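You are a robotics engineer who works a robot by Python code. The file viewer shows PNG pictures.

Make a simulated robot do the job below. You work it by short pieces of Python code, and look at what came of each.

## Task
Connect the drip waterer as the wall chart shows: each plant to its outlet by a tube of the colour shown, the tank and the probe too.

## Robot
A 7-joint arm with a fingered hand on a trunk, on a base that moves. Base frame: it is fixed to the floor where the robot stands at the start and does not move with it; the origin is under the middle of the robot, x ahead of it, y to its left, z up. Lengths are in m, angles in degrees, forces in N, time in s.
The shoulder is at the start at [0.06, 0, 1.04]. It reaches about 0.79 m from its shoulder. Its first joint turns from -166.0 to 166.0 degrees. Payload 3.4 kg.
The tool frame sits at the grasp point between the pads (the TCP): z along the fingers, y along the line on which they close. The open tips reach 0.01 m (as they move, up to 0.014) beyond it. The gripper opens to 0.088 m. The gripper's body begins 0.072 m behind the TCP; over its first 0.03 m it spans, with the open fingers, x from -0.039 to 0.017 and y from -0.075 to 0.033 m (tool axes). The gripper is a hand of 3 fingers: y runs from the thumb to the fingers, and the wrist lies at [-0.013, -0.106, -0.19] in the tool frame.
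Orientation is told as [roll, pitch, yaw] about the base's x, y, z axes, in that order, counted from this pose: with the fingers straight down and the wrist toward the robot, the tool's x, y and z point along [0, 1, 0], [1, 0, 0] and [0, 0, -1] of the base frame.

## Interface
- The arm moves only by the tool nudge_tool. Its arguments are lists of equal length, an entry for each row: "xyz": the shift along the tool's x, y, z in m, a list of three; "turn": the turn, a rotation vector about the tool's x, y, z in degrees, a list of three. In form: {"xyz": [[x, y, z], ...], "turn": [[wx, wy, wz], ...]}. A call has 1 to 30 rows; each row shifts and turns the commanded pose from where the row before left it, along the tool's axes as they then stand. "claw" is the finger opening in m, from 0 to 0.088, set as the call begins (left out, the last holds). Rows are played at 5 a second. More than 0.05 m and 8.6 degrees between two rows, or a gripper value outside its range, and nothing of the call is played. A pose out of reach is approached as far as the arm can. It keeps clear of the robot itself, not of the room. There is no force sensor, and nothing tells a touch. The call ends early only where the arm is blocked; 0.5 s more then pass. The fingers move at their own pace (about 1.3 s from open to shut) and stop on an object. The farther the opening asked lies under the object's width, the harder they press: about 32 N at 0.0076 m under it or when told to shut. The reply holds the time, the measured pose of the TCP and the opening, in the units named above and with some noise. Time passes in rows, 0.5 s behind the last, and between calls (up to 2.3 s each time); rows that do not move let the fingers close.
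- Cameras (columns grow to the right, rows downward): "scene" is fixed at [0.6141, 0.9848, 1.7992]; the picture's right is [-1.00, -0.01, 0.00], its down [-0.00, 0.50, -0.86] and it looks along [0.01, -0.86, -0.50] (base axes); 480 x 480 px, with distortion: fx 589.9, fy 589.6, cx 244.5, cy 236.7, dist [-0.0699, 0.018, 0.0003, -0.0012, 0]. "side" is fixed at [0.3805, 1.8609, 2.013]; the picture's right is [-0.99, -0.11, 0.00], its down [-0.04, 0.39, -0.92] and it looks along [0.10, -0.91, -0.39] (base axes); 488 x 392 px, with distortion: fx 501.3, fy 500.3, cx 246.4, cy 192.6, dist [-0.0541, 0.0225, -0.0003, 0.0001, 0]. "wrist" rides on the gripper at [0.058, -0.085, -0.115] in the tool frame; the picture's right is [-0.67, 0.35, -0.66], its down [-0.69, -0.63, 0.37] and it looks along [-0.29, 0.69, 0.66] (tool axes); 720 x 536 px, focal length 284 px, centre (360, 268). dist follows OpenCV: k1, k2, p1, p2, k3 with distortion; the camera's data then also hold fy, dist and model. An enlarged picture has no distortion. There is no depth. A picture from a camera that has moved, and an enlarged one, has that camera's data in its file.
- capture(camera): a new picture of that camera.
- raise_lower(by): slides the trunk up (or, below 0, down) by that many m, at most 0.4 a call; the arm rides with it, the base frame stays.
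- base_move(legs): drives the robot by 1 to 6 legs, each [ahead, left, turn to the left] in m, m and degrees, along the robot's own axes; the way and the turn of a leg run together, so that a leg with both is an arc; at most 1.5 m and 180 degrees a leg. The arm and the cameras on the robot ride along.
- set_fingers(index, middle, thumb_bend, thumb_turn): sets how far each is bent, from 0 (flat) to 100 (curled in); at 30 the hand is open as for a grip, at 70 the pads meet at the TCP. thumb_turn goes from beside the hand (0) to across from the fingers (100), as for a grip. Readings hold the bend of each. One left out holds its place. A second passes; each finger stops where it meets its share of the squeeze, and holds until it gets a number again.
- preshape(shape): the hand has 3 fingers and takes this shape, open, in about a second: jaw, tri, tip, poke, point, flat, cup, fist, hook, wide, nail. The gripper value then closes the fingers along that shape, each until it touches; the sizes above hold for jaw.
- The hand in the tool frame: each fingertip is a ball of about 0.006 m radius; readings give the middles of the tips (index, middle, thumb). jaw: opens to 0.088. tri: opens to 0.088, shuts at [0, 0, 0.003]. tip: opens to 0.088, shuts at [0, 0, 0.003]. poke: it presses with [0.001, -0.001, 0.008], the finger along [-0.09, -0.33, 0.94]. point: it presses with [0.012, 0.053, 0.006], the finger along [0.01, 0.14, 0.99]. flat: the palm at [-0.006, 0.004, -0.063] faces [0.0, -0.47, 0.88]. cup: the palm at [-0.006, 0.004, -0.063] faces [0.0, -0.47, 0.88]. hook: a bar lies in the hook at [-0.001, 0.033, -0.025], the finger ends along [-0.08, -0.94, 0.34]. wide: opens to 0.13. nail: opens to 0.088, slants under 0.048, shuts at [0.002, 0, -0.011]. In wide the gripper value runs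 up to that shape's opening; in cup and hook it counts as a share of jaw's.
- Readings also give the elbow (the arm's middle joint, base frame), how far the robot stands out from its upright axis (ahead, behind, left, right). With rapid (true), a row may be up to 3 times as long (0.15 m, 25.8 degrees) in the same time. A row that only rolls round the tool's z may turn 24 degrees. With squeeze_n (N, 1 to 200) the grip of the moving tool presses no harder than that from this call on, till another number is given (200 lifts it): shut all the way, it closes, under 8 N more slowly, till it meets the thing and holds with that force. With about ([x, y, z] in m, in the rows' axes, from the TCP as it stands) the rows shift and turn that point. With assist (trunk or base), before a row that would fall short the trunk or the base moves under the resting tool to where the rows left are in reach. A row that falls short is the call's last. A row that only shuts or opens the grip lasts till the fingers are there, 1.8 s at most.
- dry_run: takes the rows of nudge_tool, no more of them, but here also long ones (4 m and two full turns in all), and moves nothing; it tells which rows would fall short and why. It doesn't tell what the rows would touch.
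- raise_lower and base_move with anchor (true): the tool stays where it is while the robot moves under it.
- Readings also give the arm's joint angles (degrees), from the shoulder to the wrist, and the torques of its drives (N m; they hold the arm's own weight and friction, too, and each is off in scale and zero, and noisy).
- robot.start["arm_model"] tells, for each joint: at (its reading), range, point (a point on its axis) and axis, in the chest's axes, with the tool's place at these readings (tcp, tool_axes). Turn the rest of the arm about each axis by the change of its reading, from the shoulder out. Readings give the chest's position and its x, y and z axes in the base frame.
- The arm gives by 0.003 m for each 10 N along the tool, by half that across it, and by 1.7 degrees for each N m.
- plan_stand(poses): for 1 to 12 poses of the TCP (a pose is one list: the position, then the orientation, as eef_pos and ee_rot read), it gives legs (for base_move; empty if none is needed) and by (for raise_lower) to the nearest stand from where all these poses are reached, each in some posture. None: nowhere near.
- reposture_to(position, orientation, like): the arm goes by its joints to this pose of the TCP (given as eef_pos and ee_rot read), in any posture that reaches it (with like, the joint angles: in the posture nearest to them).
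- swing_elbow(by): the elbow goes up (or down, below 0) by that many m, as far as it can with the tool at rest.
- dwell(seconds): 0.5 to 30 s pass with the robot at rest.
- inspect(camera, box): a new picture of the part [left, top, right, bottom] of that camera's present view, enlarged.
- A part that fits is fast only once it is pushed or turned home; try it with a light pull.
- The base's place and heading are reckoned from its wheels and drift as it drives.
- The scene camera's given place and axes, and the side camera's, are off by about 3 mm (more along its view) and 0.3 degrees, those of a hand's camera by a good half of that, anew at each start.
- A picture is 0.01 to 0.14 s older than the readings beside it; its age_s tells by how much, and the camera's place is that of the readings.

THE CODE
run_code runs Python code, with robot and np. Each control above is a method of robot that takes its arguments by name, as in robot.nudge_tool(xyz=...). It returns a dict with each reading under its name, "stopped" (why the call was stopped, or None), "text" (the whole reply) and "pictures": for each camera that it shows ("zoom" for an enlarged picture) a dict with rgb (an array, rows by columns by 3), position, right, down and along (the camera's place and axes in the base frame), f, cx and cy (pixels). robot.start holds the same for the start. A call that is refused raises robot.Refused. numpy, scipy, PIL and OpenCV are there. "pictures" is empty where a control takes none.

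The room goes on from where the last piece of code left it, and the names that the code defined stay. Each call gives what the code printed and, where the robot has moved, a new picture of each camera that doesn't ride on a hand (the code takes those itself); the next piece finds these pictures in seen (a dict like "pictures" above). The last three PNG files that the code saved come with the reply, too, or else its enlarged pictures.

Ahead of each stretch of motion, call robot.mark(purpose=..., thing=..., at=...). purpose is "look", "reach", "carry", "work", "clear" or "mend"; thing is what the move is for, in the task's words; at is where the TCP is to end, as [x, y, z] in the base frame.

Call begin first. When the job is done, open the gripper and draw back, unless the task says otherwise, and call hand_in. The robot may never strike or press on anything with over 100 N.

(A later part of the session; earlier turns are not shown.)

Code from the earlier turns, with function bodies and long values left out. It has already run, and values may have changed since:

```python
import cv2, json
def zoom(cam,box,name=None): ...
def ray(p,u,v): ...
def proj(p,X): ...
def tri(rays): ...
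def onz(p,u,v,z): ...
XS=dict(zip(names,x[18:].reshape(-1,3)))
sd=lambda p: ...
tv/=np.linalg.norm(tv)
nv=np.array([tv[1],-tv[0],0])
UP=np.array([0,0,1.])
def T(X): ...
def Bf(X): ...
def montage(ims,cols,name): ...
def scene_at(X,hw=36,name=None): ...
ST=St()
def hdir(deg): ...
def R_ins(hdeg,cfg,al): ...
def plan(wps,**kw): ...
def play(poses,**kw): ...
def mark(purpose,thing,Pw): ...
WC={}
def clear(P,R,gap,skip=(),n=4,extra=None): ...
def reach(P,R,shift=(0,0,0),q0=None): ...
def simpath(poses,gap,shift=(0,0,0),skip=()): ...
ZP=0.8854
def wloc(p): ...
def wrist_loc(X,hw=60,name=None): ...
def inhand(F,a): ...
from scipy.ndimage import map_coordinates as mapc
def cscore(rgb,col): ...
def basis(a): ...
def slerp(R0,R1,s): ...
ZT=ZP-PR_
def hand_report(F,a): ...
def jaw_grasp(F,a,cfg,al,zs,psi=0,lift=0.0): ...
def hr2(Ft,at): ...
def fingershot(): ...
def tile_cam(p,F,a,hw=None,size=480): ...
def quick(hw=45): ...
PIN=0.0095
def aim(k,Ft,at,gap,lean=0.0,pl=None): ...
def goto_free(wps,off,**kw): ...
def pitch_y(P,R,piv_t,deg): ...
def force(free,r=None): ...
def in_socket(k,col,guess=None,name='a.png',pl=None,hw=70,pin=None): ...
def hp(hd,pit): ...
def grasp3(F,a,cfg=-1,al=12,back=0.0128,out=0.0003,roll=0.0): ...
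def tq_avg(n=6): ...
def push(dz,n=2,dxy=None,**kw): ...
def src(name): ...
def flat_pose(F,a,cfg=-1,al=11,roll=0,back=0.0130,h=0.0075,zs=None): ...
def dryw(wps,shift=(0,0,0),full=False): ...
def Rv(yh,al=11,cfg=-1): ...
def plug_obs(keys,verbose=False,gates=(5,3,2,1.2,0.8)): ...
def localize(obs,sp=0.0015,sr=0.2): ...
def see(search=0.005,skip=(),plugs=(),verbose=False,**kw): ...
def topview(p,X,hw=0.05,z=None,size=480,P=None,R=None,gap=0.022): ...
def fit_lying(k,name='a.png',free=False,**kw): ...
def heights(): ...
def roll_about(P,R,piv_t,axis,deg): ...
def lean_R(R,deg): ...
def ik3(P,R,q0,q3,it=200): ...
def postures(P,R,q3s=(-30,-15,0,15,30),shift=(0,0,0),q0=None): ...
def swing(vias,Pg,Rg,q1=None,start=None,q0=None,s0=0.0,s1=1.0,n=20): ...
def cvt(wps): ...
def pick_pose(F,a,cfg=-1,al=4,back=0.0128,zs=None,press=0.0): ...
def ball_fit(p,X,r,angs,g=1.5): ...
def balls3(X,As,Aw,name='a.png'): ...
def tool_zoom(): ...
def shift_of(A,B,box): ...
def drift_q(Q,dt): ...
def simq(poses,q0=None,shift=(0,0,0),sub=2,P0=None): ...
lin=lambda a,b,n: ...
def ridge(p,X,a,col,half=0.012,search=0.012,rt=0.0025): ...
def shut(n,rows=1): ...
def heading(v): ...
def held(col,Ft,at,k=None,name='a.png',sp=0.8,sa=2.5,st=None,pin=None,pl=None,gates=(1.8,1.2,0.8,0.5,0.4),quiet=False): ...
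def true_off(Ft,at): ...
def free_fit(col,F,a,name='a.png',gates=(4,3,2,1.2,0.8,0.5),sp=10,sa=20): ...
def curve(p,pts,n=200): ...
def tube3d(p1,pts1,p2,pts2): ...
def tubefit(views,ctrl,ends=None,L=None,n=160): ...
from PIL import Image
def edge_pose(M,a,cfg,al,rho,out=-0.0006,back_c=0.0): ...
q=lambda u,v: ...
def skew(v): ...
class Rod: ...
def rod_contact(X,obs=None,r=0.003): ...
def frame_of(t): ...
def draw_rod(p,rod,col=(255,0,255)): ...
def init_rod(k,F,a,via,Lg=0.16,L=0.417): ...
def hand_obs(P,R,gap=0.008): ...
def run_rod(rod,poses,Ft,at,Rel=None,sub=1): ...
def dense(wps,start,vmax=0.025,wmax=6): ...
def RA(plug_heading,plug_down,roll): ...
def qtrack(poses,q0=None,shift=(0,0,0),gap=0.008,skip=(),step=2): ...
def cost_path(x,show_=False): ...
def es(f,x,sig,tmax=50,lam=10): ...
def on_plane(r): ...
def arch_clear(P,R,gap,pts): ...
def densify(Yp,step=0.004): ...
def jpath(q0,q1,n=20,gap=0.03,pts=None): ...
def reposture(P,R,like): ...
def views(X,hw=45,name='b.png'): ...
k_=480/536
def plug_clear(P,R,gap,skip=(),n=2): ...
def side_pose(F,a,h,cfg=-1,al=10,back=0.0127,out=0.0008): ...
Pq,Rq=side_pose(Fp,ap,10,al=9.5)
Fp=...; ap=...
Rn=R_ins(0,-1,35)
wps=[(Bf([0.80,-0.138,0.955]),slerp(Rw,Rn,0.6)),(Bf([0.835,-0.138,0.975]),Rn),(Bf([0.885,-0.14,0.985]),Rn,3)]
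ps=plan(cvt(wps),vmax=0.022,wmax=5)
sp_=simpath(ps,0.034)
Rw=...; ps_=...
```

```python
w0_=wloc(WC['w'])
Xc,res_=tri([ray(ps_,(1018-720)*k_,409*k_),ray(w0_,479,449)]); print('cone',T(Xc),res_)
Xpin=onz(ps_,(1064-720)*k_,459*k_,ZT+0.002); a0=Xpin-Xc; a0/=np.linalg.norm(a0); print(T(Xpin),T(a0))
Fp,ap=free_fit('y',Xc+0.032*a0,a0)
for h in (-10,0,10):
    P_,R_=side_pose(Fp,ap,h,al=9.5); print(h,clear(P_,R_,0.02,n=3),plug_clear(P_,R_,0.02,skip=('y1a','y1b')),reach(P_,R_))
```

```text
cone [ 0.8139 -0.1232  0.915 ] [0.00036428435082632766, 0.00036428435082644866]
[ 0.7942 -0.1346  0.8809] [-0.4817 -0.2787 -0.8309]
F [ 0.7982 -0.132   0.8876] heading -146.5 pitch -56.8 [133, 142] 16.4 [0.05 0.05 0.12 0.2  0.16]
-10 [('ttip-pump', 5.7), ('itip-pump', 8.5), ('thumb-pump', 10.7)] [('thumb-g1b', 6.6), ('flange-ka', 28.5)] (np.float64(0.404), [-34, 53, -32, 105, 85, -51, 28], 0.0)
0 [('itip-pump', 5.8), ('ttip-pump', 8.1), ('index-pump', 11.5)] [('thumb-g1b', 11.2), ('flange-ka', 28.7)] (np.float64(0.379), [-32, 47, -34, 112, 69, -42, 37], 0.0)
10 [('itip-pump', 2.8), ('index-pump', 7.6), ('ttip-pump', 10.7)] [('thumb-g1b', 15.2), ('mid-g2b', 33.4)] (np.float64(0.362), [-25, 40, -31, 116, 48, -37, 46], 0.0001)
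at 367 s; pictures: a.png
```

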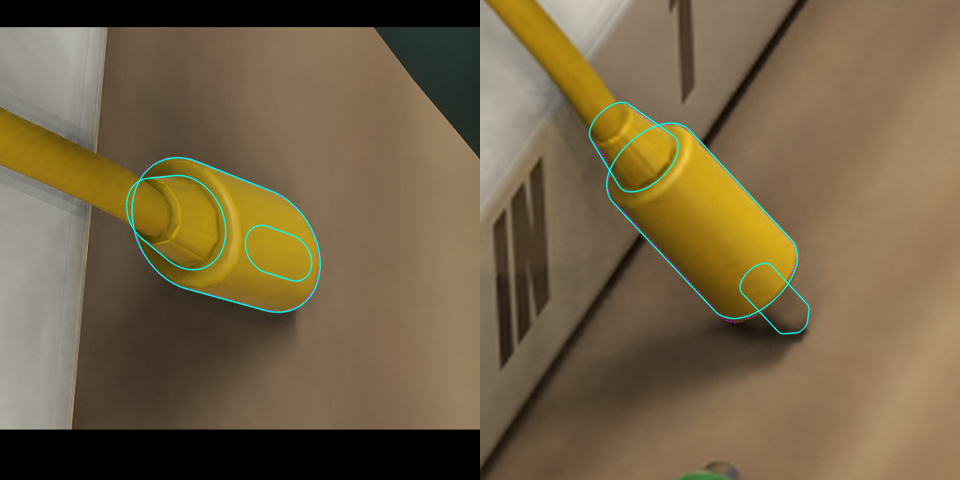

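```python
Pw,Rw=WC['tool']
Pq,Rq=side_pose(Fp,ap,-3,al=9.5)
Pv=Pq-0.016*Rq[:,2]
wps=[(Bf([0.84,-0.136,0.985]),slerp(Rw,Rq,0.3)),(Pq-0.03*Rq[:,2]+UP*0.015,Rq),(Pv,Rq,1.5)]
ps=plan(cvt(wps),vmax=0.03,wmax=5); sp_=simpath(ps,0.026); print(sp_)
if sp_[3]<0.002 and sp_[1][0][1]>5:
    mark('mend','yellow tube plug (grip it where it leans)',Pq)
    r=play(ps,claw=0.026); Pw,Rw=see(); print('tool-target',np.round(T(Pw-Pv)*1000,1))
    Fp,ap=free_fit('y',Fp,ap,sp=3,sa=6)
```

```text
(8, [('itip-pump', 16.7), ('ttip-pump', 17.4), ('thumb-pump', 23.2), ('index-pump', 23.6), ('mtip-pump', 31.4)], [-32, 44, -32, 113, 73, -47, 33], 0.0001)
t 369.1 stopped None TCP(dtz) [ 0.7922 -0.1258  0.9127] off cmd mm [ 0.1 -0.8  0.5] deg [ 0.1  0.1 -0.2] gap 0.0267
  q [-31.8, 44.3, -31.7, 112.9, 73.4, -46.9, 32.5] tq [0.53, -8.32, -1.69, -4.44, -0.14, -0.7, 0.05] elbow [0.4528 0.0894 1.2104] tips [[0.0051, 0.0192, 0.0041], [-0.0085, 0.0192, 0.0031], [0.0004, -0.0199, 0.0019]] [58.0, 58.0, 57.0, 100.0]
loc ['IN', '1', '2'] cost 0.8 tool-reading mm [-2.3  0.6 -1.7] tool-cmd [-2.1 -0.3 -1.2] sd [0.37 0.64 0.38] rot [-0.02  0.   -0.07]
tool-target [ 0.7 -1.7  0.3]
F [ 0.7997 -0.1316  0.8922] heading -151.3 pitch -62.1 [45, 29] 21.5 [0.48 2.41 1.69 5.61 1.33]
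at 369 s; pictures: scene, side, a.png
```

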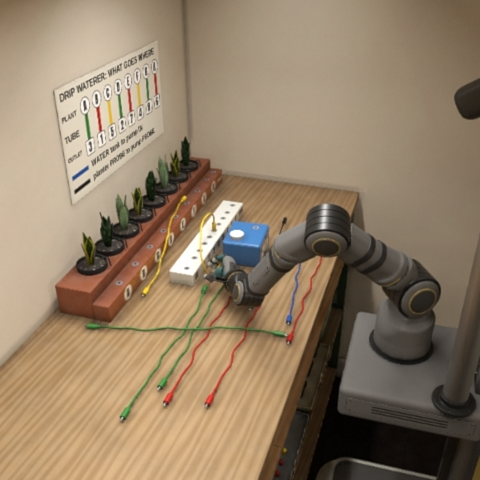

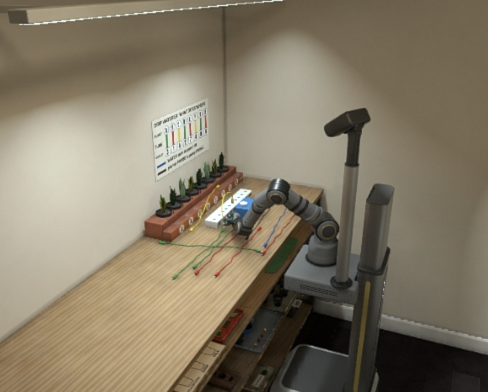

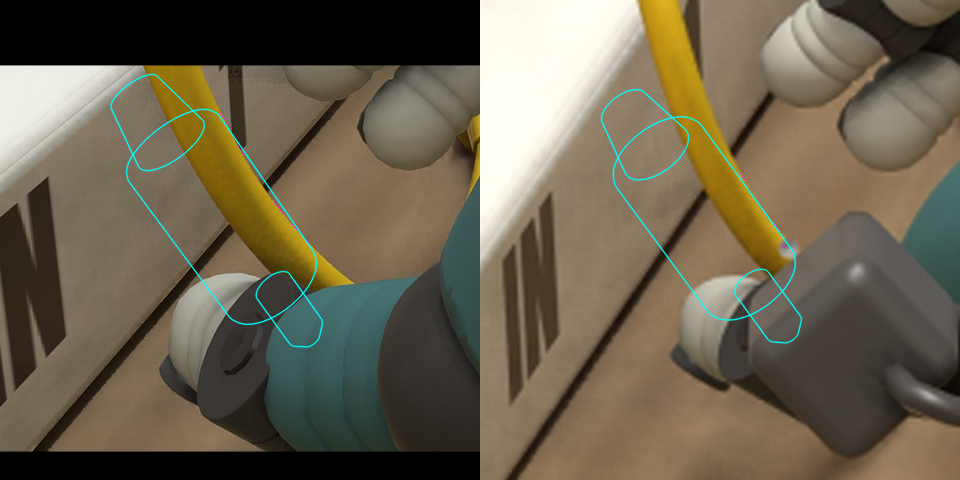

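```python
ps_,pd_=views(Bf([0.80,-0.17,0.93]),45)
```

```text
at 369 s; pictures: b.png
```

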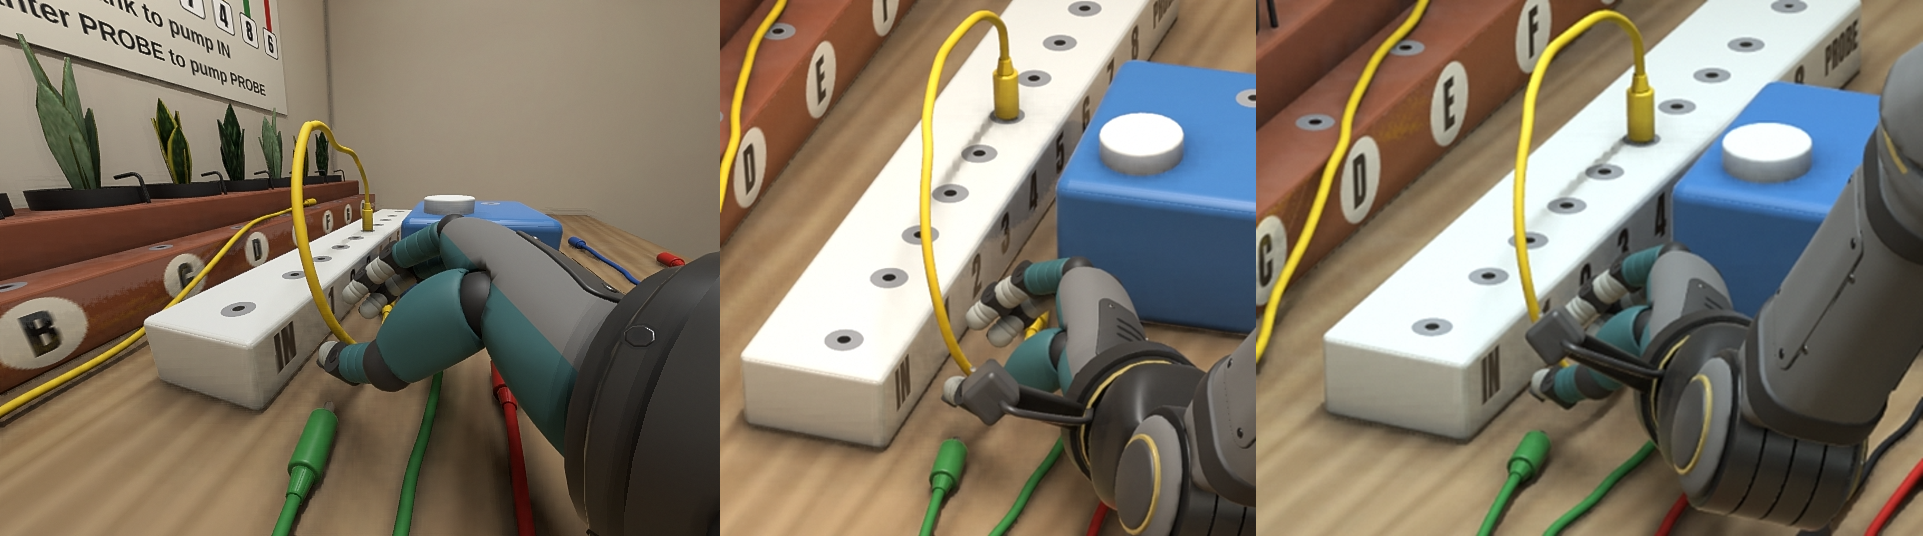

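```python
Pw,Rw=see()
Xg=Bf([0.78,-0.175,0.886]); ps_=scene_at(Xg,20); pw_=wrist_loc(Xg,60)
montage([np.asarray(ps_['rgb']),np.asarray(pw_['rgb'])[28:508,120:600]],2,'b.png')
```

```text
loc ['IN', '1', '2'] cost 0.8 tool-reading mm [-2.3  0.6 -1.6] tool-cmd [-2.2 -0.2 -1.1] sd [0.37 0.64 0.38] rot [-0.02  0.   -0.07]
at 369 s; pictures: b.png
```

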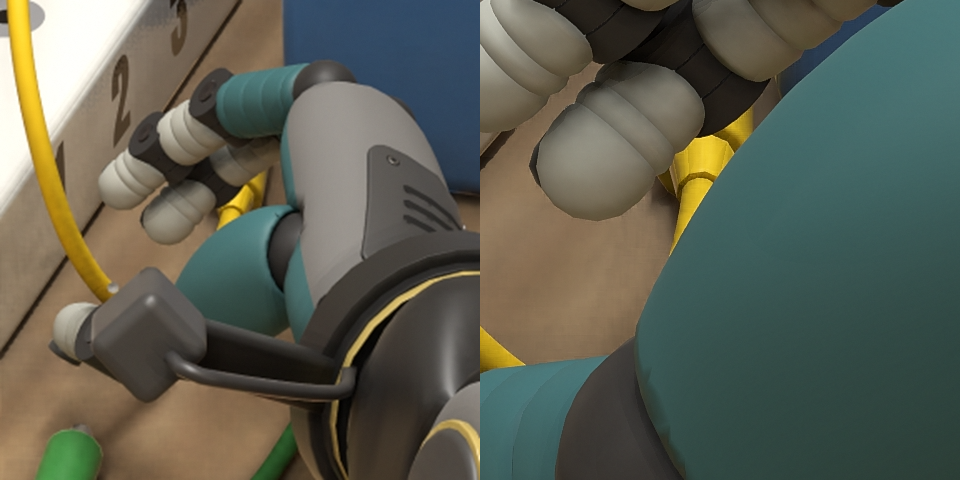

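```python
c1=onz(ps_,222,216,ZP); c2=onz(pw_,693-480+120,190+28,ZP); print(T(c1),T(c2))
for uv in ((255,188),(240,203)): print(T(onz(ps_,*uv,ZP+0.002)))
print(T(onz(pw_,735-480+120,130+28,ZP+0.003)),T(onz(pw_,675-480+120,245+28,ZP)))
w0_=wloc(WC['w']); s1=scene_at(Bf([0.80,-0.17,0.93]),45)
for hd in (-90,-100,-110):
    a_=hdir(hd); F_=c1+0.032*a_
    for al in (3,8):
        P_,R_=pick_pose(F_,a_,-1,al); print(hd,al,T(F_),clear(P_,R_,0.021,n=4),plug_clear(P_,R_,0.021,skip=('y1a','y1b')))
```

```text
[ 0.7873 -0.1853  0.8854] [ 0.7868 -0.1871  0.8854]
[ 0.7828 -0.196   0.8874]
[ 0.7841 -0.1889  0.8874]
[ 0.7843 -0.1992  0.8884] [ 0.7854 -0.1733  0.8854]
-90 3 [ 0.7873 -0.2173  0.8854] [('mid-pump', -12.0), ('index-pump', -5.6), ('thumb-tank', 0.8), ('palm-cap', 1.6)] [('thumb-g2b', 16.1), ('thumb-r1b', 62.8)]
-90 8 [ 0.7873 -0.2173  0.8854] [('mid-pump', -11.6), ('index-pump', -5.1), ('palm-tank', 2.4), ('ttip-tank', 2.7)] [('thumb-g2b', 15.2), ('thumb-r1b', 61.4)]
-100 3 [ 0.7818 -0.2168  0.8854] [('mid-pump', -10.0), ('index-pump', -3.6), ('palm-tank', -1.7), ('palm-cap', 0.7)] [('thumb-g2b', 12.3), ('thumb-r1b', 58.2)]
-100 8 [ 0.7818 -0.2168  0.8854] [('mid-pump', -9.8), ('index-pump', -3.6), ('palm-tank', -0.5), ('mtip-table', 3.2)] [('thumb-g2b', 11.6), ('thumb-r1b', 56.9)]
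-110 3 [ 0.7764 -0.2154  0.8854] [('palm-tank', -4.1), ('mid-pump', -3.6), ('index-pump', -0.8), ('palm-cap', 0.3)] [('thumb-g2b', 9.3), ('thumb-r1b', 54.0)]
-110 8 [ 0.7764 -0.2154  0.8854] [('mid-pump', -4.0), ('palm-tank', -2.5), ('index-pump', -1.2), ('mtip-tank', 1.2)] [('thumb-g2b', 8.9), ('thumb-r1b', 53.0)]
at 369 s; pictures: 1995_zoom.png
```

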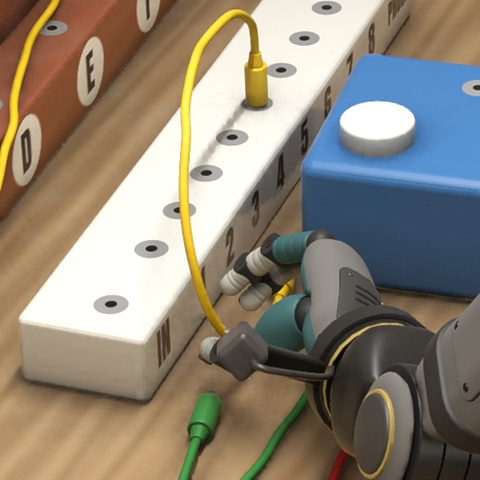

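```python
Y=tube3d(s1,[(222,333),(205,300),(193,260),(187,215),(185,165),(186,115),(197,55),(222,20)],w0_,[(350,343),(335,328),(320,300),(308,262),(301,220),(298,180),(301,148),(310,128),(320,124)])
print(np.round((Y-Pw)@Rw*1000,1))
```

```text
(222, 333) [ 0.802  -0.1441  0.8872] 0.0
(205, 300) [ 0.7893 -0.0904  0.9438] 0.0
(193, 260) [ 0.7977 -0.098   0.9609] 0.0
(187, 215) [ 0.8026 -0.105   0.982 ] 0.0
(185, 165) [ 0.8093 -0.1223  0.9997] 0.1
(186, 115) [ 0.8187 -0.1505  1.0111] 0.0
(197, 55) [ 0.8323 -0.1949  1.0192] 3.2
(222, 20) [ 0.8362 -0.2206  1.0239] 11.2
[[-15.7   8.3  27.4]
 [ 33.5 -20.7 -27.2]
 [ 49.5  -7.8 -27.9]
 [ 66.6   6.1 -33.8]
 [ 79.4  28.2 -33.7]
 [ 86.3  58.2 -25.3]
 [ 89.  101.8  -7.6]
 [ 88.2 127.2  -0.6]]
at 369 s; pictures: none, as the robot has not moved
```

```python
def tube_pts(p,col,seed,step=6,n=200,thr=0.0):
    """follow a tube's middle line in a picture from seed (two points)"""
    S=cscore(p['rgb'],col); from scipy.ndimage import gaussian_filter, distance_transform_edt
    D=gaussian_filter(distance_transform_edt(S>thr),1.0); u=np.array(seed[0],float); d=np.array(seed[1],float)-u; d/=np.linalg.norm(d); out=[]
    for i in range(n):
        nn=np.array([-d[1],d[0]]); s=np.linspace(-step*0.8,step*0.8,33); U=u+s[:,None]*nn; v=mapc(D,[U[:,1],U[:,0]],order=1,mode='constant')
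        if v.max()<0.8: break
        un_=U[v.argmax()]
        if out: e=un_-out[-1]; d=0.5*d+0.5*e/np.linalg.norm(e); d/=np.linalg.norm(d)
        out.append(un_); u=un_+d*step
    return np.array(out)
sd0=sd(robot.capture(camera='side')['pictures']['side']); X=Bf([0.80,-0.17,0.95]); u=[int(round(v)) for v in proj(sd0,X)]
d1=sd(zoom('side',[u[0]-40,u[1]-32,u[0]+40,u[1]+32])); 
A=tube_pts(s1,'y',[(218,326),(210,312)],8,50); B=tube_pts(w0_,'y',[(348,341),(338,331)],6,60)
ims=[np.asarray(s1['rgb']).copy(),np.asarray(w0_['rgb']).copy()]
for im,U in zip(ims,(A,B)):
    for u in U: cv2.circle(im,(int(u[0]),int(u[1])),1,(255,0,255),-1)
E0=XS['5']+UP*0.032
ctrl=[Bf(x) for x in ([.787,-.186,.8854],[.795,-.14,.888],[.80,-.105,.915],[.805,-.10,.96],[.815,-.125,1.0],[.83,-.165,1.02],[.845,-.215,1.025],[.85,-.265,1.015],[.847,-.305,.995],[.845,-.322,.952])]
Yt=tubefit([(s1,A[:48]),(w0_,B[:52]),(ps_,[(218,228),(105,295),(75,258),(55,200)]),(pw_,[(675-360,245+28)])],ctrl,ends={0:c2,9:E0},L=0.417)
print(np.round(T(Yt[::10]),3)); print(np.round((Yt[:80:8]-Pw)@Rw*1000))
for im,p in zip(ims,(s1,w0_)):
    for u in proj(p,Yt[::3]): cv2.circle(im,(int(u[0]),int(u[1])),1,(0,255,255),-1)
Image.fromarray(np.hstack([np.asarray(Image.fromarray(ims[0]).resize((536,536))),ims[1]])).save('b.png')
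```

```text
cost 21.5 L 0.414
[[ 0.787 -0.187  0.886]
 [ 0.786 -0.163  0.885]
 [ 0.787 -0.14   0.891]
 [ 0.788 -0.12   0.903]
 [ 0.79  -0.104  0.921]
 [ 0.793 -0.095  0.943]
 [ 0.798 -0.097  0.965]
 [ 0.806 -0.11   0.985]
 [ 0.812 -0.129  1.001]
 [ 0.819 -0.151  1.012]
 [ 0.828 -0.176  1.017]
 [ 0.835 -0.202  1.017]
 [ 0.84  -0.229  1.011]
 [ 0.842 -0.256  1.001]
 [ 0.844 -0.281  0.987]
 [ 0.845 -0.304  0.97 ]]
[[-37.  48.  27.]
 [-34.  30.  22.]
 [-26.  14.  16.]
 [-16.   1.   8.]
 [ -2. -10.  -0.]
 [ 13. -16. -11.]
 [ 29. -17. -21.]
 [ 45. -12. -28.]
 [ 60.  -1. -31.]
 [ 72.  16. -31.]]
at 369 s; pictures: b.png
```

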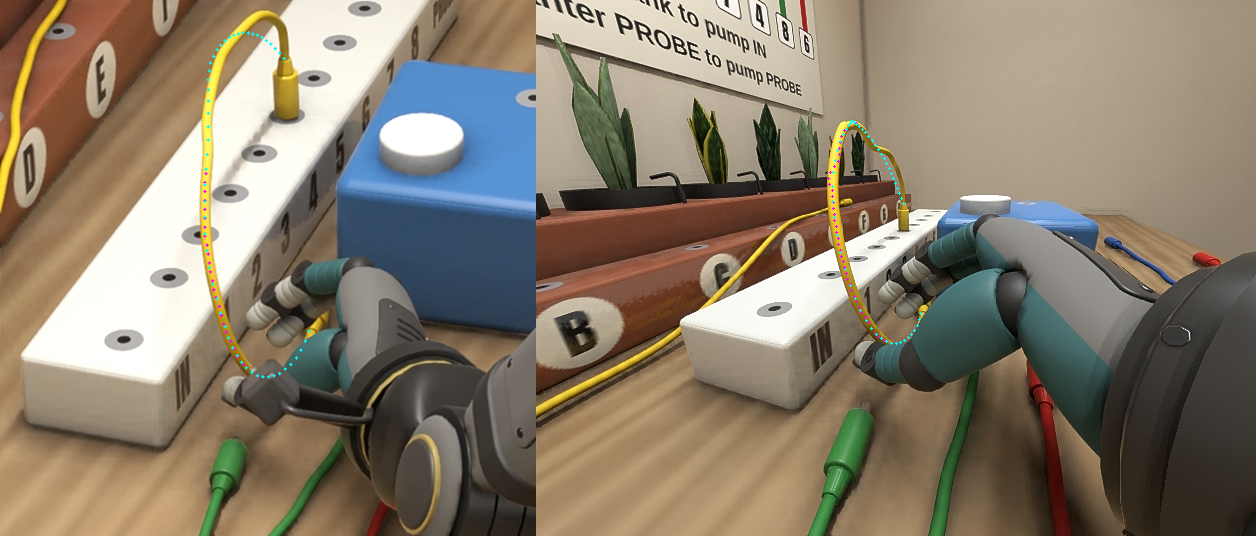

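```python
Pw,Rw=WC['tool']
P1=Pw+Rw@np.array([0.024,-0.012,0.008]); print(T(P1),clear(P1,Rw,0.026),arch_clear(P1,Rw,0.026,Yt),arch_clear(P1,Rw,0.0,Yt))
Rn=R_ins(-10,-1,35)
wps=[(Bf([0.815,-0.10,0.98]),slerp(Rw,Rn,0.5)),(Bf([0.815,-0.11,1.035]),Rn,2)]
mark('mend','yellow tube (draw its plug out of the corner)',wps[-1][0])
w=cvt([(P1,Rw,2)]+wps)
r=play(plan(w[:1])); shut(4)
ps=plan(w[1:],vmax=0.02); sp_=simpath(ps,0.0); print(sp_)
if sp_[3]<0.002: r=play(ps)
Pw,Rw=see(); ps_,pd_=views(Bf([0.80,-0.16,0.97]),50)
```

```text
[ 0.8113 -0.1098  0.9205] [('ttip-pump', -1.8), ('thumb-pump', 4.0), ('itip-pump', 4.1), ('mtip-pump', 5.8)] ('thumb', np.float64(11.7)) ('thumb', np.float64(6.3))
t 370.5 stopped None TCP(dtz) [ 0.8107 -0.1117  0.9225] off cmd mm [-2.7 -2.1  0.8] deg [ 0.1  0.2 -0.1] gap 0.0267
  q [-31.7, 44.8, -30.5, 107.6, 78.7, -46.7, 25.6] tq [-0.2, -9.08, -1.36, -6.43, -0.39, -0.59, 0.1] elbow [0.4543 0.0889 1.2083] tips [[0.0051, 0.0192, 0.0041], [-0.0085, 0.0192, 0.0031], [-0.002, -0.0189, 0.0022]] [58.0, 58.0, 57.0, 100.0]
t 372.2 stopped None TCP(dtz) [ 0.8117 -0.1086  0.9226] off cmd mm [-1.8  1.   0.9] deg [ 0.1  0.2 -0. ] gap 0.0
  q [-31.8, 44.7, -30.4, 107.8, 78.6, -46.7, 25.6] tq [0.82, -9.35, -2.58, -5.85, -0.33, -0.79, 0.14] elbow [0.4544 0.0884 1.2083] tips [[0.0052, 0.0031, 0.004], [-0.0099, 0.0029, 0.0034], [-0.0014, -0.01, 0.0047]] [70.0, 70.0, 70.0, 100.0]
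(7, [('ttip-pump', 0.6), ('mtip-pump', 3.4), ('thumb-pump', 5.1), ('itip-pump', 9.4), ('mid-pump', 24.8)], [-26, 23, -26, 102, 107, -41, -4], 0.0)
t 374.3 stopped None TCP(dtz) [ 0.8163 -0.1105  1.0362] off cmd mm [-0.8 -0.7  0.1] deg [0.1 0.  0.2] gap 0.0
  q [-25.2, 22.6, -25.5, 102.3, 106.9, -41.1, -3.9] tq [0.21, -7.78, -0.46, -7.09, -0.35, -0.28, -0.01] elbow [0.3954 0.04   1.2718] tips [[0.0044, 0.0017, 0.0025], [-0.0092, 0.0024, 0.0038], [-0.0014, -0.01, 0.0047]] [70.0, 71.0, 70.0, 100.0]
loc ['IN', 'B', 'C', 'D', '6', 'E', '7'] cost 2.0 tool-reading mm [-1.9  1.5 -0.9] tool-cmd [-2.7  0.7 -0.8] sd [0.26 0.17 0.36] rot [-0.05  0.06  0.14]
at 375 s; pictures: scene, side, b.png
```

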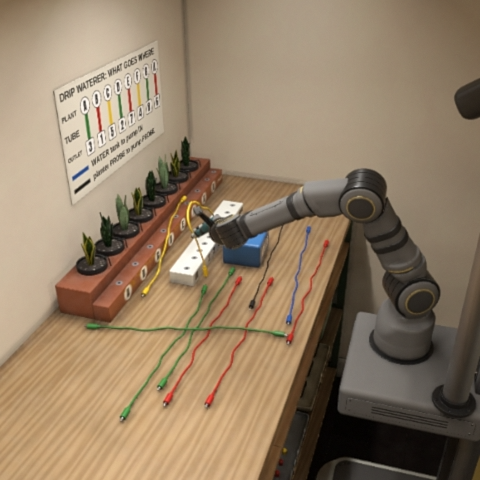

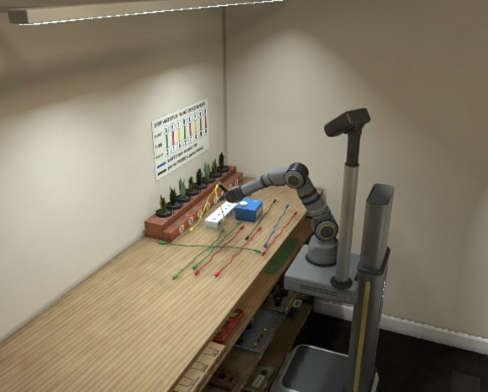

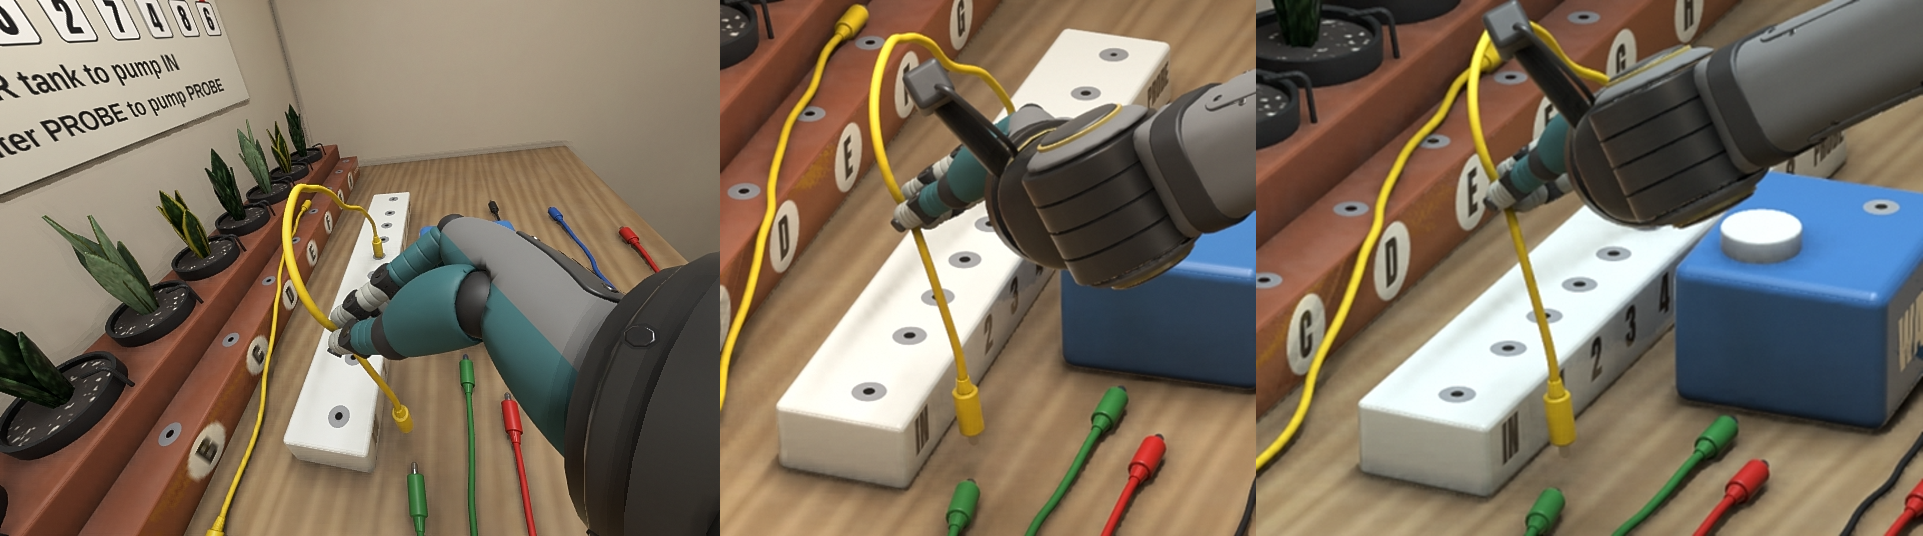

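```python
w0_=wloc(WC['w'])
Xc,res_=tri([ray(ps_,(961-720)*k_,375*k_),ray(w0_,396,404)]); Xf,res2=tri([ray(ps_,(972-720)*k_,432*k_),ray(w0_,406,430)]); print(T(Xc),T(Xf),res_,res2)
a0=Xf-Xc; a0/=np.linalg.norm(a0)
Fp,ap=free_fit('y',Xc+0.032*a0,a0)
print('in hand',Rw.T@(Fp-Pw),Rw.T@ap,'tube to cone',np.linalg.norm(Fp-0.032*ap-Pw))
tool=wrist_loc(Pw,45); sz=scene_at(Pw,12); montage([np.asarray(tool['rgb'])[28:508,120:600],np.asarray(sz['rgb'])],2,'b.png')
```

```text
[ 0.8008 -0.1167  0.9324] [ 0.7944 -0.1106  0.9031] [2.9817828094759427e-05, 2.9817828094710367e-05] [0.0005716296888591138, 0.0005716296888590118]
F [ 0.7957 -0.1149  0.9019] heading -150.2 pitch -83.7 [123, 141] 13.2 [0.02 0.08 0.12 0.27 0.21]
in hand [-0.1194  0.0089  0.062 ] [-0.8639  0.0707  0.4988] tube to cone 0.10285454653085596
at 375 s; pictures: a.png, b.png
```

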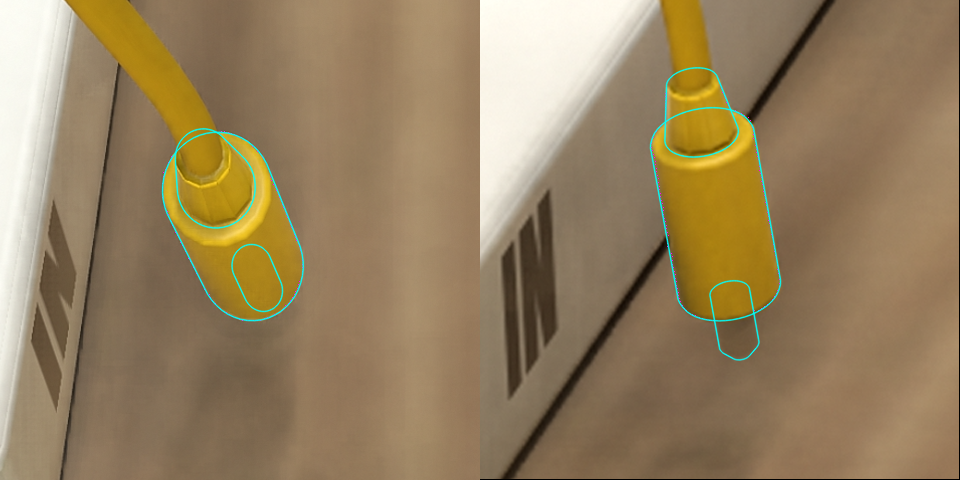

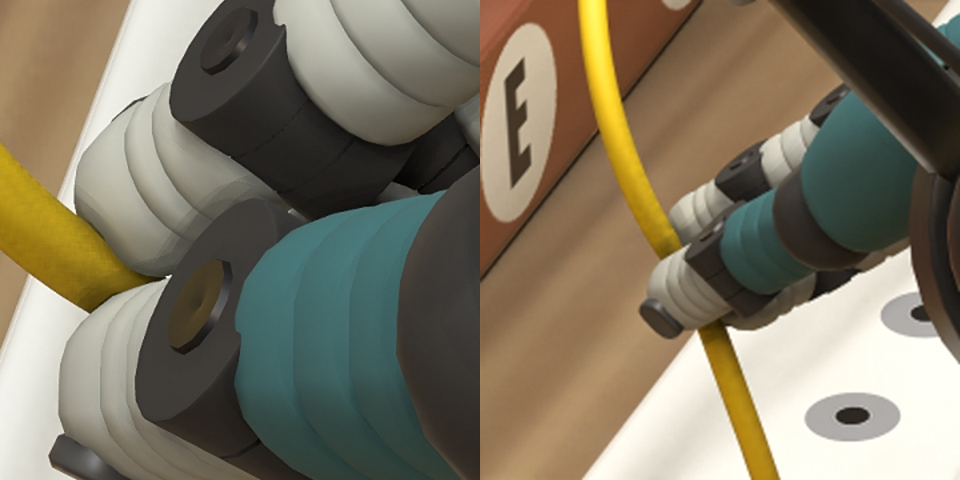

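```python
Pw,Rw=WC['tool']; pin0=Fp+PIN*ap; Xt=Bf([0.760,-0.140,ZT])
dv=Pw-pin0; Lh=np.linalg.norm(dv); e0=np.degrees(np.arcsin(dv[2]/Lh)); print(Lh,e0)
wps=[(Xt+dv+UP*0.008,Rw,2),(Xt+dv+UP*0.0005,Rw,1.5)]
for el,pt in ((68,45),(56,54),(44,62),(34,68)):
    wps.append((Xt+UP*0.001+(Lh-0.0015)*(np.cos(np.radians(el))*nv+np.sin(np.radians(el))*UP)+tv*0.004,R_ins(-5,-1,pt)))
ps=plan(cvt(wps),vmax=0.018,wmax=5); sp_=simpath(ps,0.002); print(sp_,T(wps[-1][0]))
if sp_[3]<0.002 and sp_[1][0][1]>5:
    mark('mend','yellow tube (lay its plug in front of the pump)',wps[-1][0])
    r=play(ps); Pw,Rw=see(); ps_,pd_=views(Bf([0.82,-0.16,0.95]),50)
```

```text
0.14430338648827562 81.77429253393805
(13, [('mtip-pump', 27.9), ('ttip-pump', 30.4), ('mid-pump', 32.0), ('itip-pump', 33.2), ('mid-tank', 68.1)], [-2, 53, -9, 52, 144, -62, -66], 0.0001) [ 0.8784 -0.136   0.9598]
t 377.8 stopped None TCP(dtz) [ 0.8809 -0.1383  0.9601] off cmd mm [-0.2 -1.6 -0.5] deg [-0.2  0.  -0.2] gap 0.0
  q [-1.1, 53.4, -6.7, 50.5, 142.2, -63.0, -65.8] tq [-0.14, -12.78, -0.33, -6.98, -0.45, 0.44, 0.12] elbow [ 0.5002 -0.0032  1.1717] tips [[0.0052, 0.0007, 0.0023], [-0.0094, 0.0008, 0.0028], [-0.0012, -0.0097, 0.0043]] [70.0, 71.0, 70.0, 100.0]
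loc ['B', 'IN', 'C', 'D', '4', 'E', '7', '8', 'F', 'PR', 'G'] cost 3.5 tool-reading mm [-1.2  1.9 -0.2] tool-cmd [-1.4  0.3 -0.7] sd [0.1  0.1  0.15] rot [-0.04 -0.07  0.08]
at 378 s; pictures: scene, side, b.png
```

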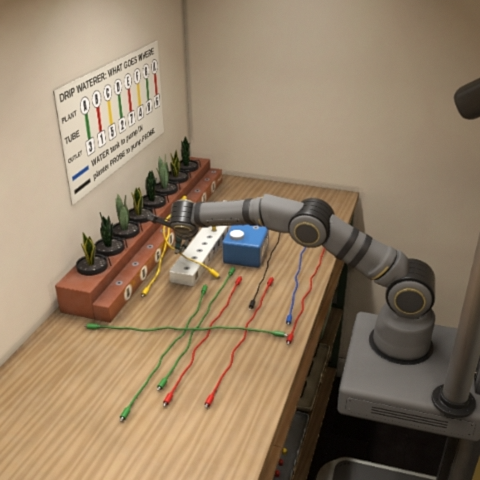

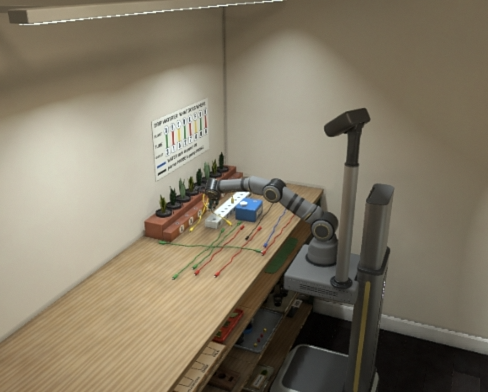

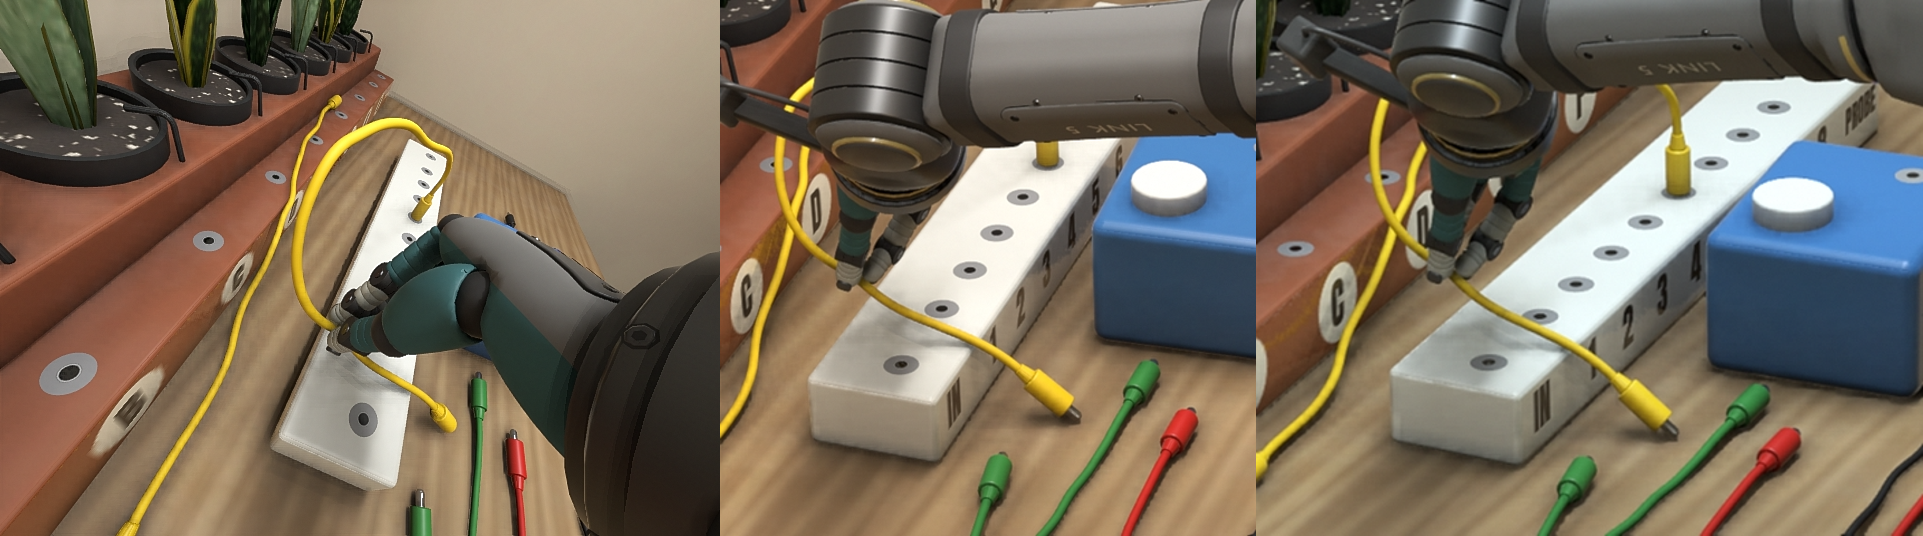

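```python
Pw,Rw=WC['tool']
Rn=R_ins(0,-1,68); Pv=Bf([0.768,-0.138,0.945])
wps=[(Pw-Rw[:,2]*0.025,Rw,2),(Bf([0.81,-0.138,0.975]),Rn),(Pv,Rn,1)]
ps=plan(cvt(wps),vmax=0.03); sp_=simpath(ps,0.026); print(sp_)
if sp_[3]<0.002 and sp_[1][0][1]>5:
    mark('mend','yellow tube plug (grip it anew)',Pv)
    r=play([(ST.P,ST.R)]*3+ps,claw=0.024,squeeze_n=20); Pw,Rw=see(); ps_,pd_=views(Bf([0.82,-0.16,0.95]),50)
```

```text
(7, [('mid-tank', 27.1), ('mtip-pump', 33.6), ('ttip-pump', 36.5), ('mid-cap', 37.5), ('mid-pump', 38.5)], [-5, 25, -11, 100, 132, -42, -54], 0.0)
t 381.2 stopped None TCP(dtz) [ 0.7684 -0.1394  0.9468] off cmd mm [-1.  -1.1  1.1] deg [ 0.1 -0.2 -0. ] gap 0.0224
  q [-3.7, 25.1, -9.5, 99.8, 130.6, -42.8, -53.0] tq [0.54, -9.38, 0.11, -6.31, -0.23, -0.04, -0.01] elbow [0.4114 0.0002 1.2648] tips [[0.0044, 0.0177, 0.0027], [-0.0103, 0.018, 0.0036], [0.0005, -0.018, 0.0033]] [59.0, 59.0, 60.0, 100.0]
loc ['IN', '1', '2', '3', 'C', '4', 'T', 'D', '6', '7', 'E', '8', 'F', 'PR'] cost 3.4 tool-reading mm [-1.7  1.8 -2. ] tool-cmd [-2.6  0.7 -1. ] sd [0.1  0.11 0.16] rot [-0.09 -0.15  0.09]
at 381 s; pictures: scene, side, b.png
```

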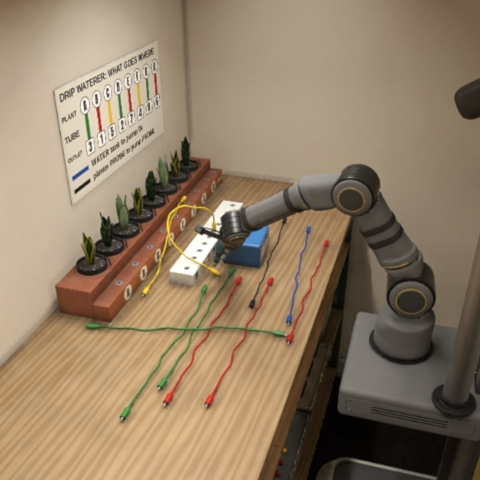

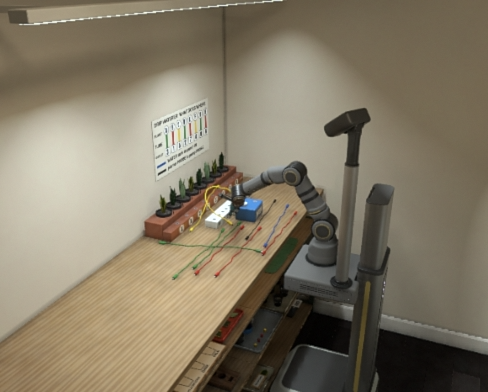

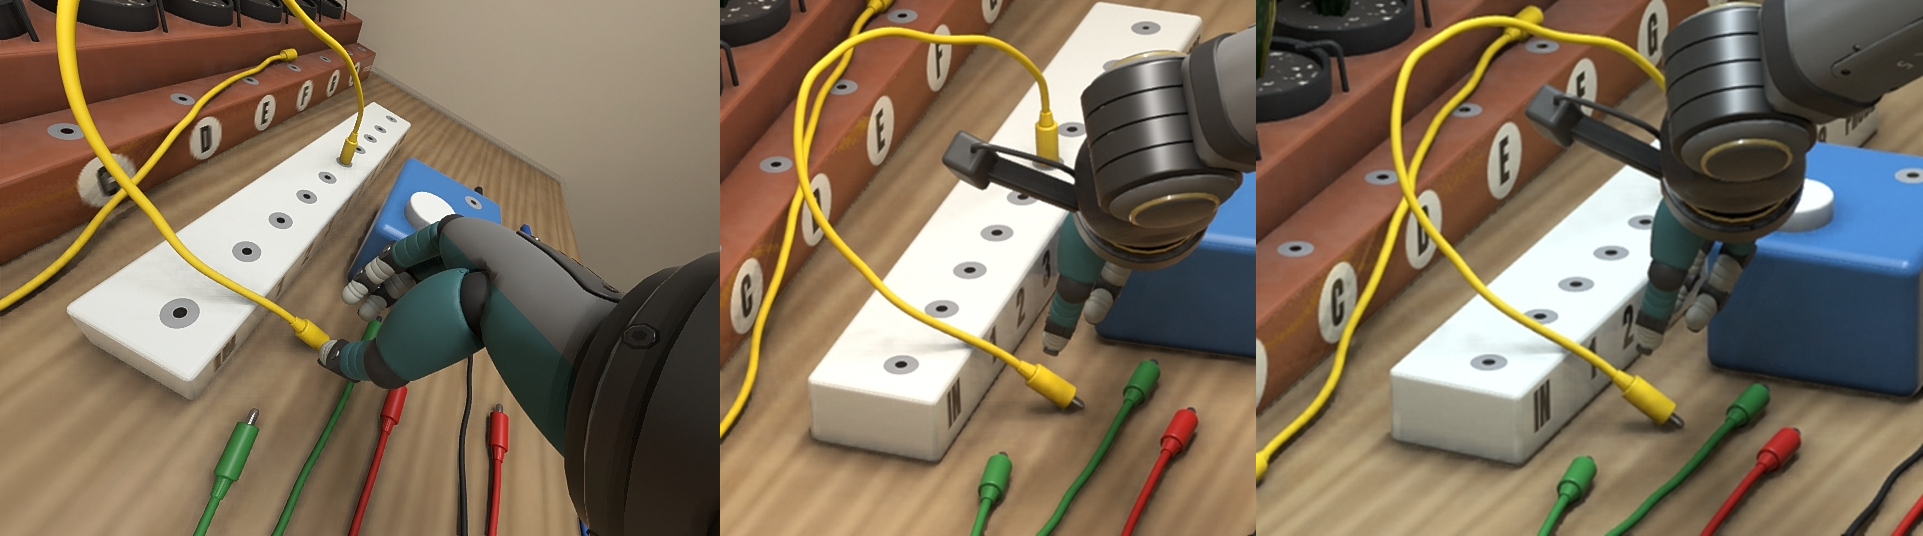

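```python
w0_=wloc(WC['w'])
Xc,res_=tri([ray(ps_,(1017-720)*k_,364*k_),ray(w0_,292,318)]); print(T(Xc),res_)
a0=hp(188,27)
Fp,ap=free_fit('y',Xc+0.032*a0,a0,gates=(6,4,3,2,1.2,0.8,0.5))
for h in (0,8):
    P_,R_=side_pose(Fp,ap,h,al=9.5); print(h,clear(P_,R_,0.02,n=3),plug_clear(P_,R_,0.02,skip=('y1a','y1b')),reach(P_,R_))
```

```text
[ 0.7991 -0.1446  0.9056] [6.574782530817412e-05, 6.574782530811619e-05]
F [ 0.7734 -0.1501  0.886 ] heading -163.5 pitch -38.9 [118, 157] 11.2 [0.06 0.07 0.09 0.55 0.14]
0 [('mtip-table', 11.5), ('mid-table', 18.0), ('itip-pump', 25.1)] [('mid-g2b', 22.1), ('thumb-g1b', 27.6)] (np.float64(0.399), [-21, 39, -23, 106, 95, -43, -9], 0.0)
8 [('mtip-table', 8.9), ('mid-table', 14.5), ('mid-tank', 18.1)] [('mid-g2b', 23.6), ('thumb-g1b', 32.0)] (np.float64(0.387), [-17, 33, -24, 110, 94, -29, -14], 0.0)
at 381 s; pictures: a.png
```

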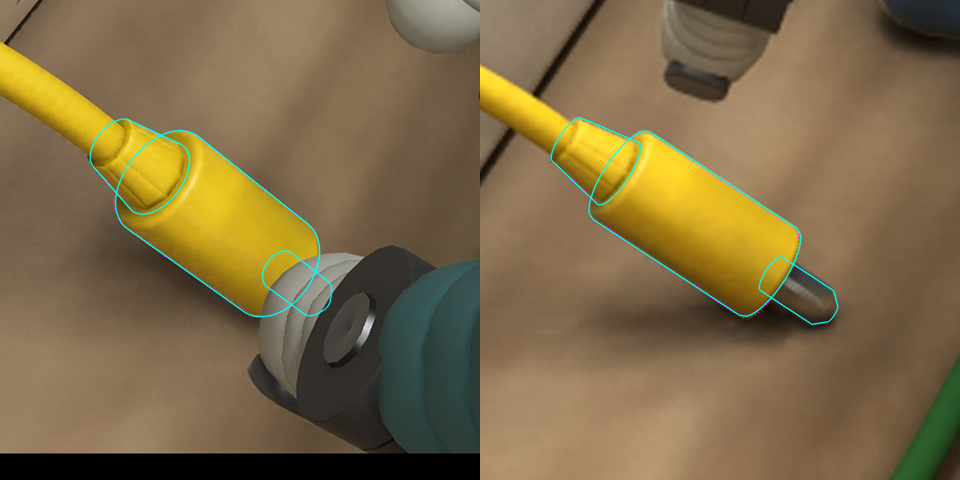

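```python
Pq,Rq=side_pose(Fp,ap,11,al=9.0,back=0.0128,out=0.0011); Pq=Pq+Rq[:,1]*(-0.001)
print(clear(Pq,Rq,0.024),plug_clear(Pq,Rq,0.024,skip=('y1a','y1b')),Rq.T@(Fp-Pq))
Pv=Pq-0.013*Rq[:,2]
ps=plan(cvt([(Pq-0.03*Rq[:,2],Rq),(Pv,Rq,1.5)]),vmax=0.025); sp_=simpath(ps,0.024); print(sp_)
if sp_[3]<0.002 and sp_[1][0][1]>5:
    mark('mend','yellow tube plug (grip it anew)',Pq)
    r=play(ps); Pw,Rw=see(); print('tool-target',np.round(T(Pw-Pv)*1000,1))
    Ft,at=held('y',*inhand(Fp,ap),st=None,sp=1.5,sa=3,gates=(2,1.2,0.8,0.5,0.4))
```

```text
[('mtip-table', 8.3), ('mid-table', 13.5), ('mid-tank', 15.9), ('itip-pump', 21.7)] [('mid-g2b', 24.3), ('thumb-g1b', 32.0)] [-0.0145 -0.      0.0061]
(5, [('mid-tank', 15.2), ('mtip-table', 20.4), ('itip-pump', 25.7), ('mid-table', 25.7), ('mid-cap', 27.2)], [-12, 28, -21, 111, 95, -24, -21], 0.0)
t 382.6 stopped None TCP(dtz) [ 0.7769 -0.1476  0.91  ] off cmd mm [-1.5 -0.1 -0.6] deg [0. 0. 0.] gap 0.0224
  q [-14.5, 28.5, -24.1, 111.1, 96.3, -23.0, -21.0] tq [0.03, -8.1, -0.83, -5.87, -0.25, -0.27, 0.12] elbow [0.42   0.023  1.2587] tips [[0.0044, 0.0177, 0.0027], [-0.0103, 0.018, 0.0036], [0.0005, -0.018, 0.0033]] [59.0, 59.0, 60.0, 100.0]
loc ['IN', '1', '2', '3', '4', 'C', 'T', 'D', '6', '7', 'E', '8', 'PR', 'F', 'G'] cost 2.7 tool-reading mm [-2.   0.4  0.1] tool-cmd [-3.5  0.2 -0.5] sd [0.1  0.12 0.12] rot [-0.04 -0.15 -0.08]
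tool-target [-0.9 -0.5  0.5]
in hand F [-0.0138  0.0001  0.0205] a [-0.9847  0.0116  0.1739] alpha 10.0 behind [20.8  6.1 17.2] outward [14.3 16.  14.4] give [10.4 11.6  9.7] sd [0.16 0.52 0.59 2.52 0.38] [99, 0]
  cost 3.7 scene shift mm [0. 0. 0.] tool-cmd [-3.5  0.2 -0.5]
  F [ 0.7738 -0.1505  0.8857] heading -162.4 pitch -39.6
at 383 s; pictures: scene, side, a.png
```

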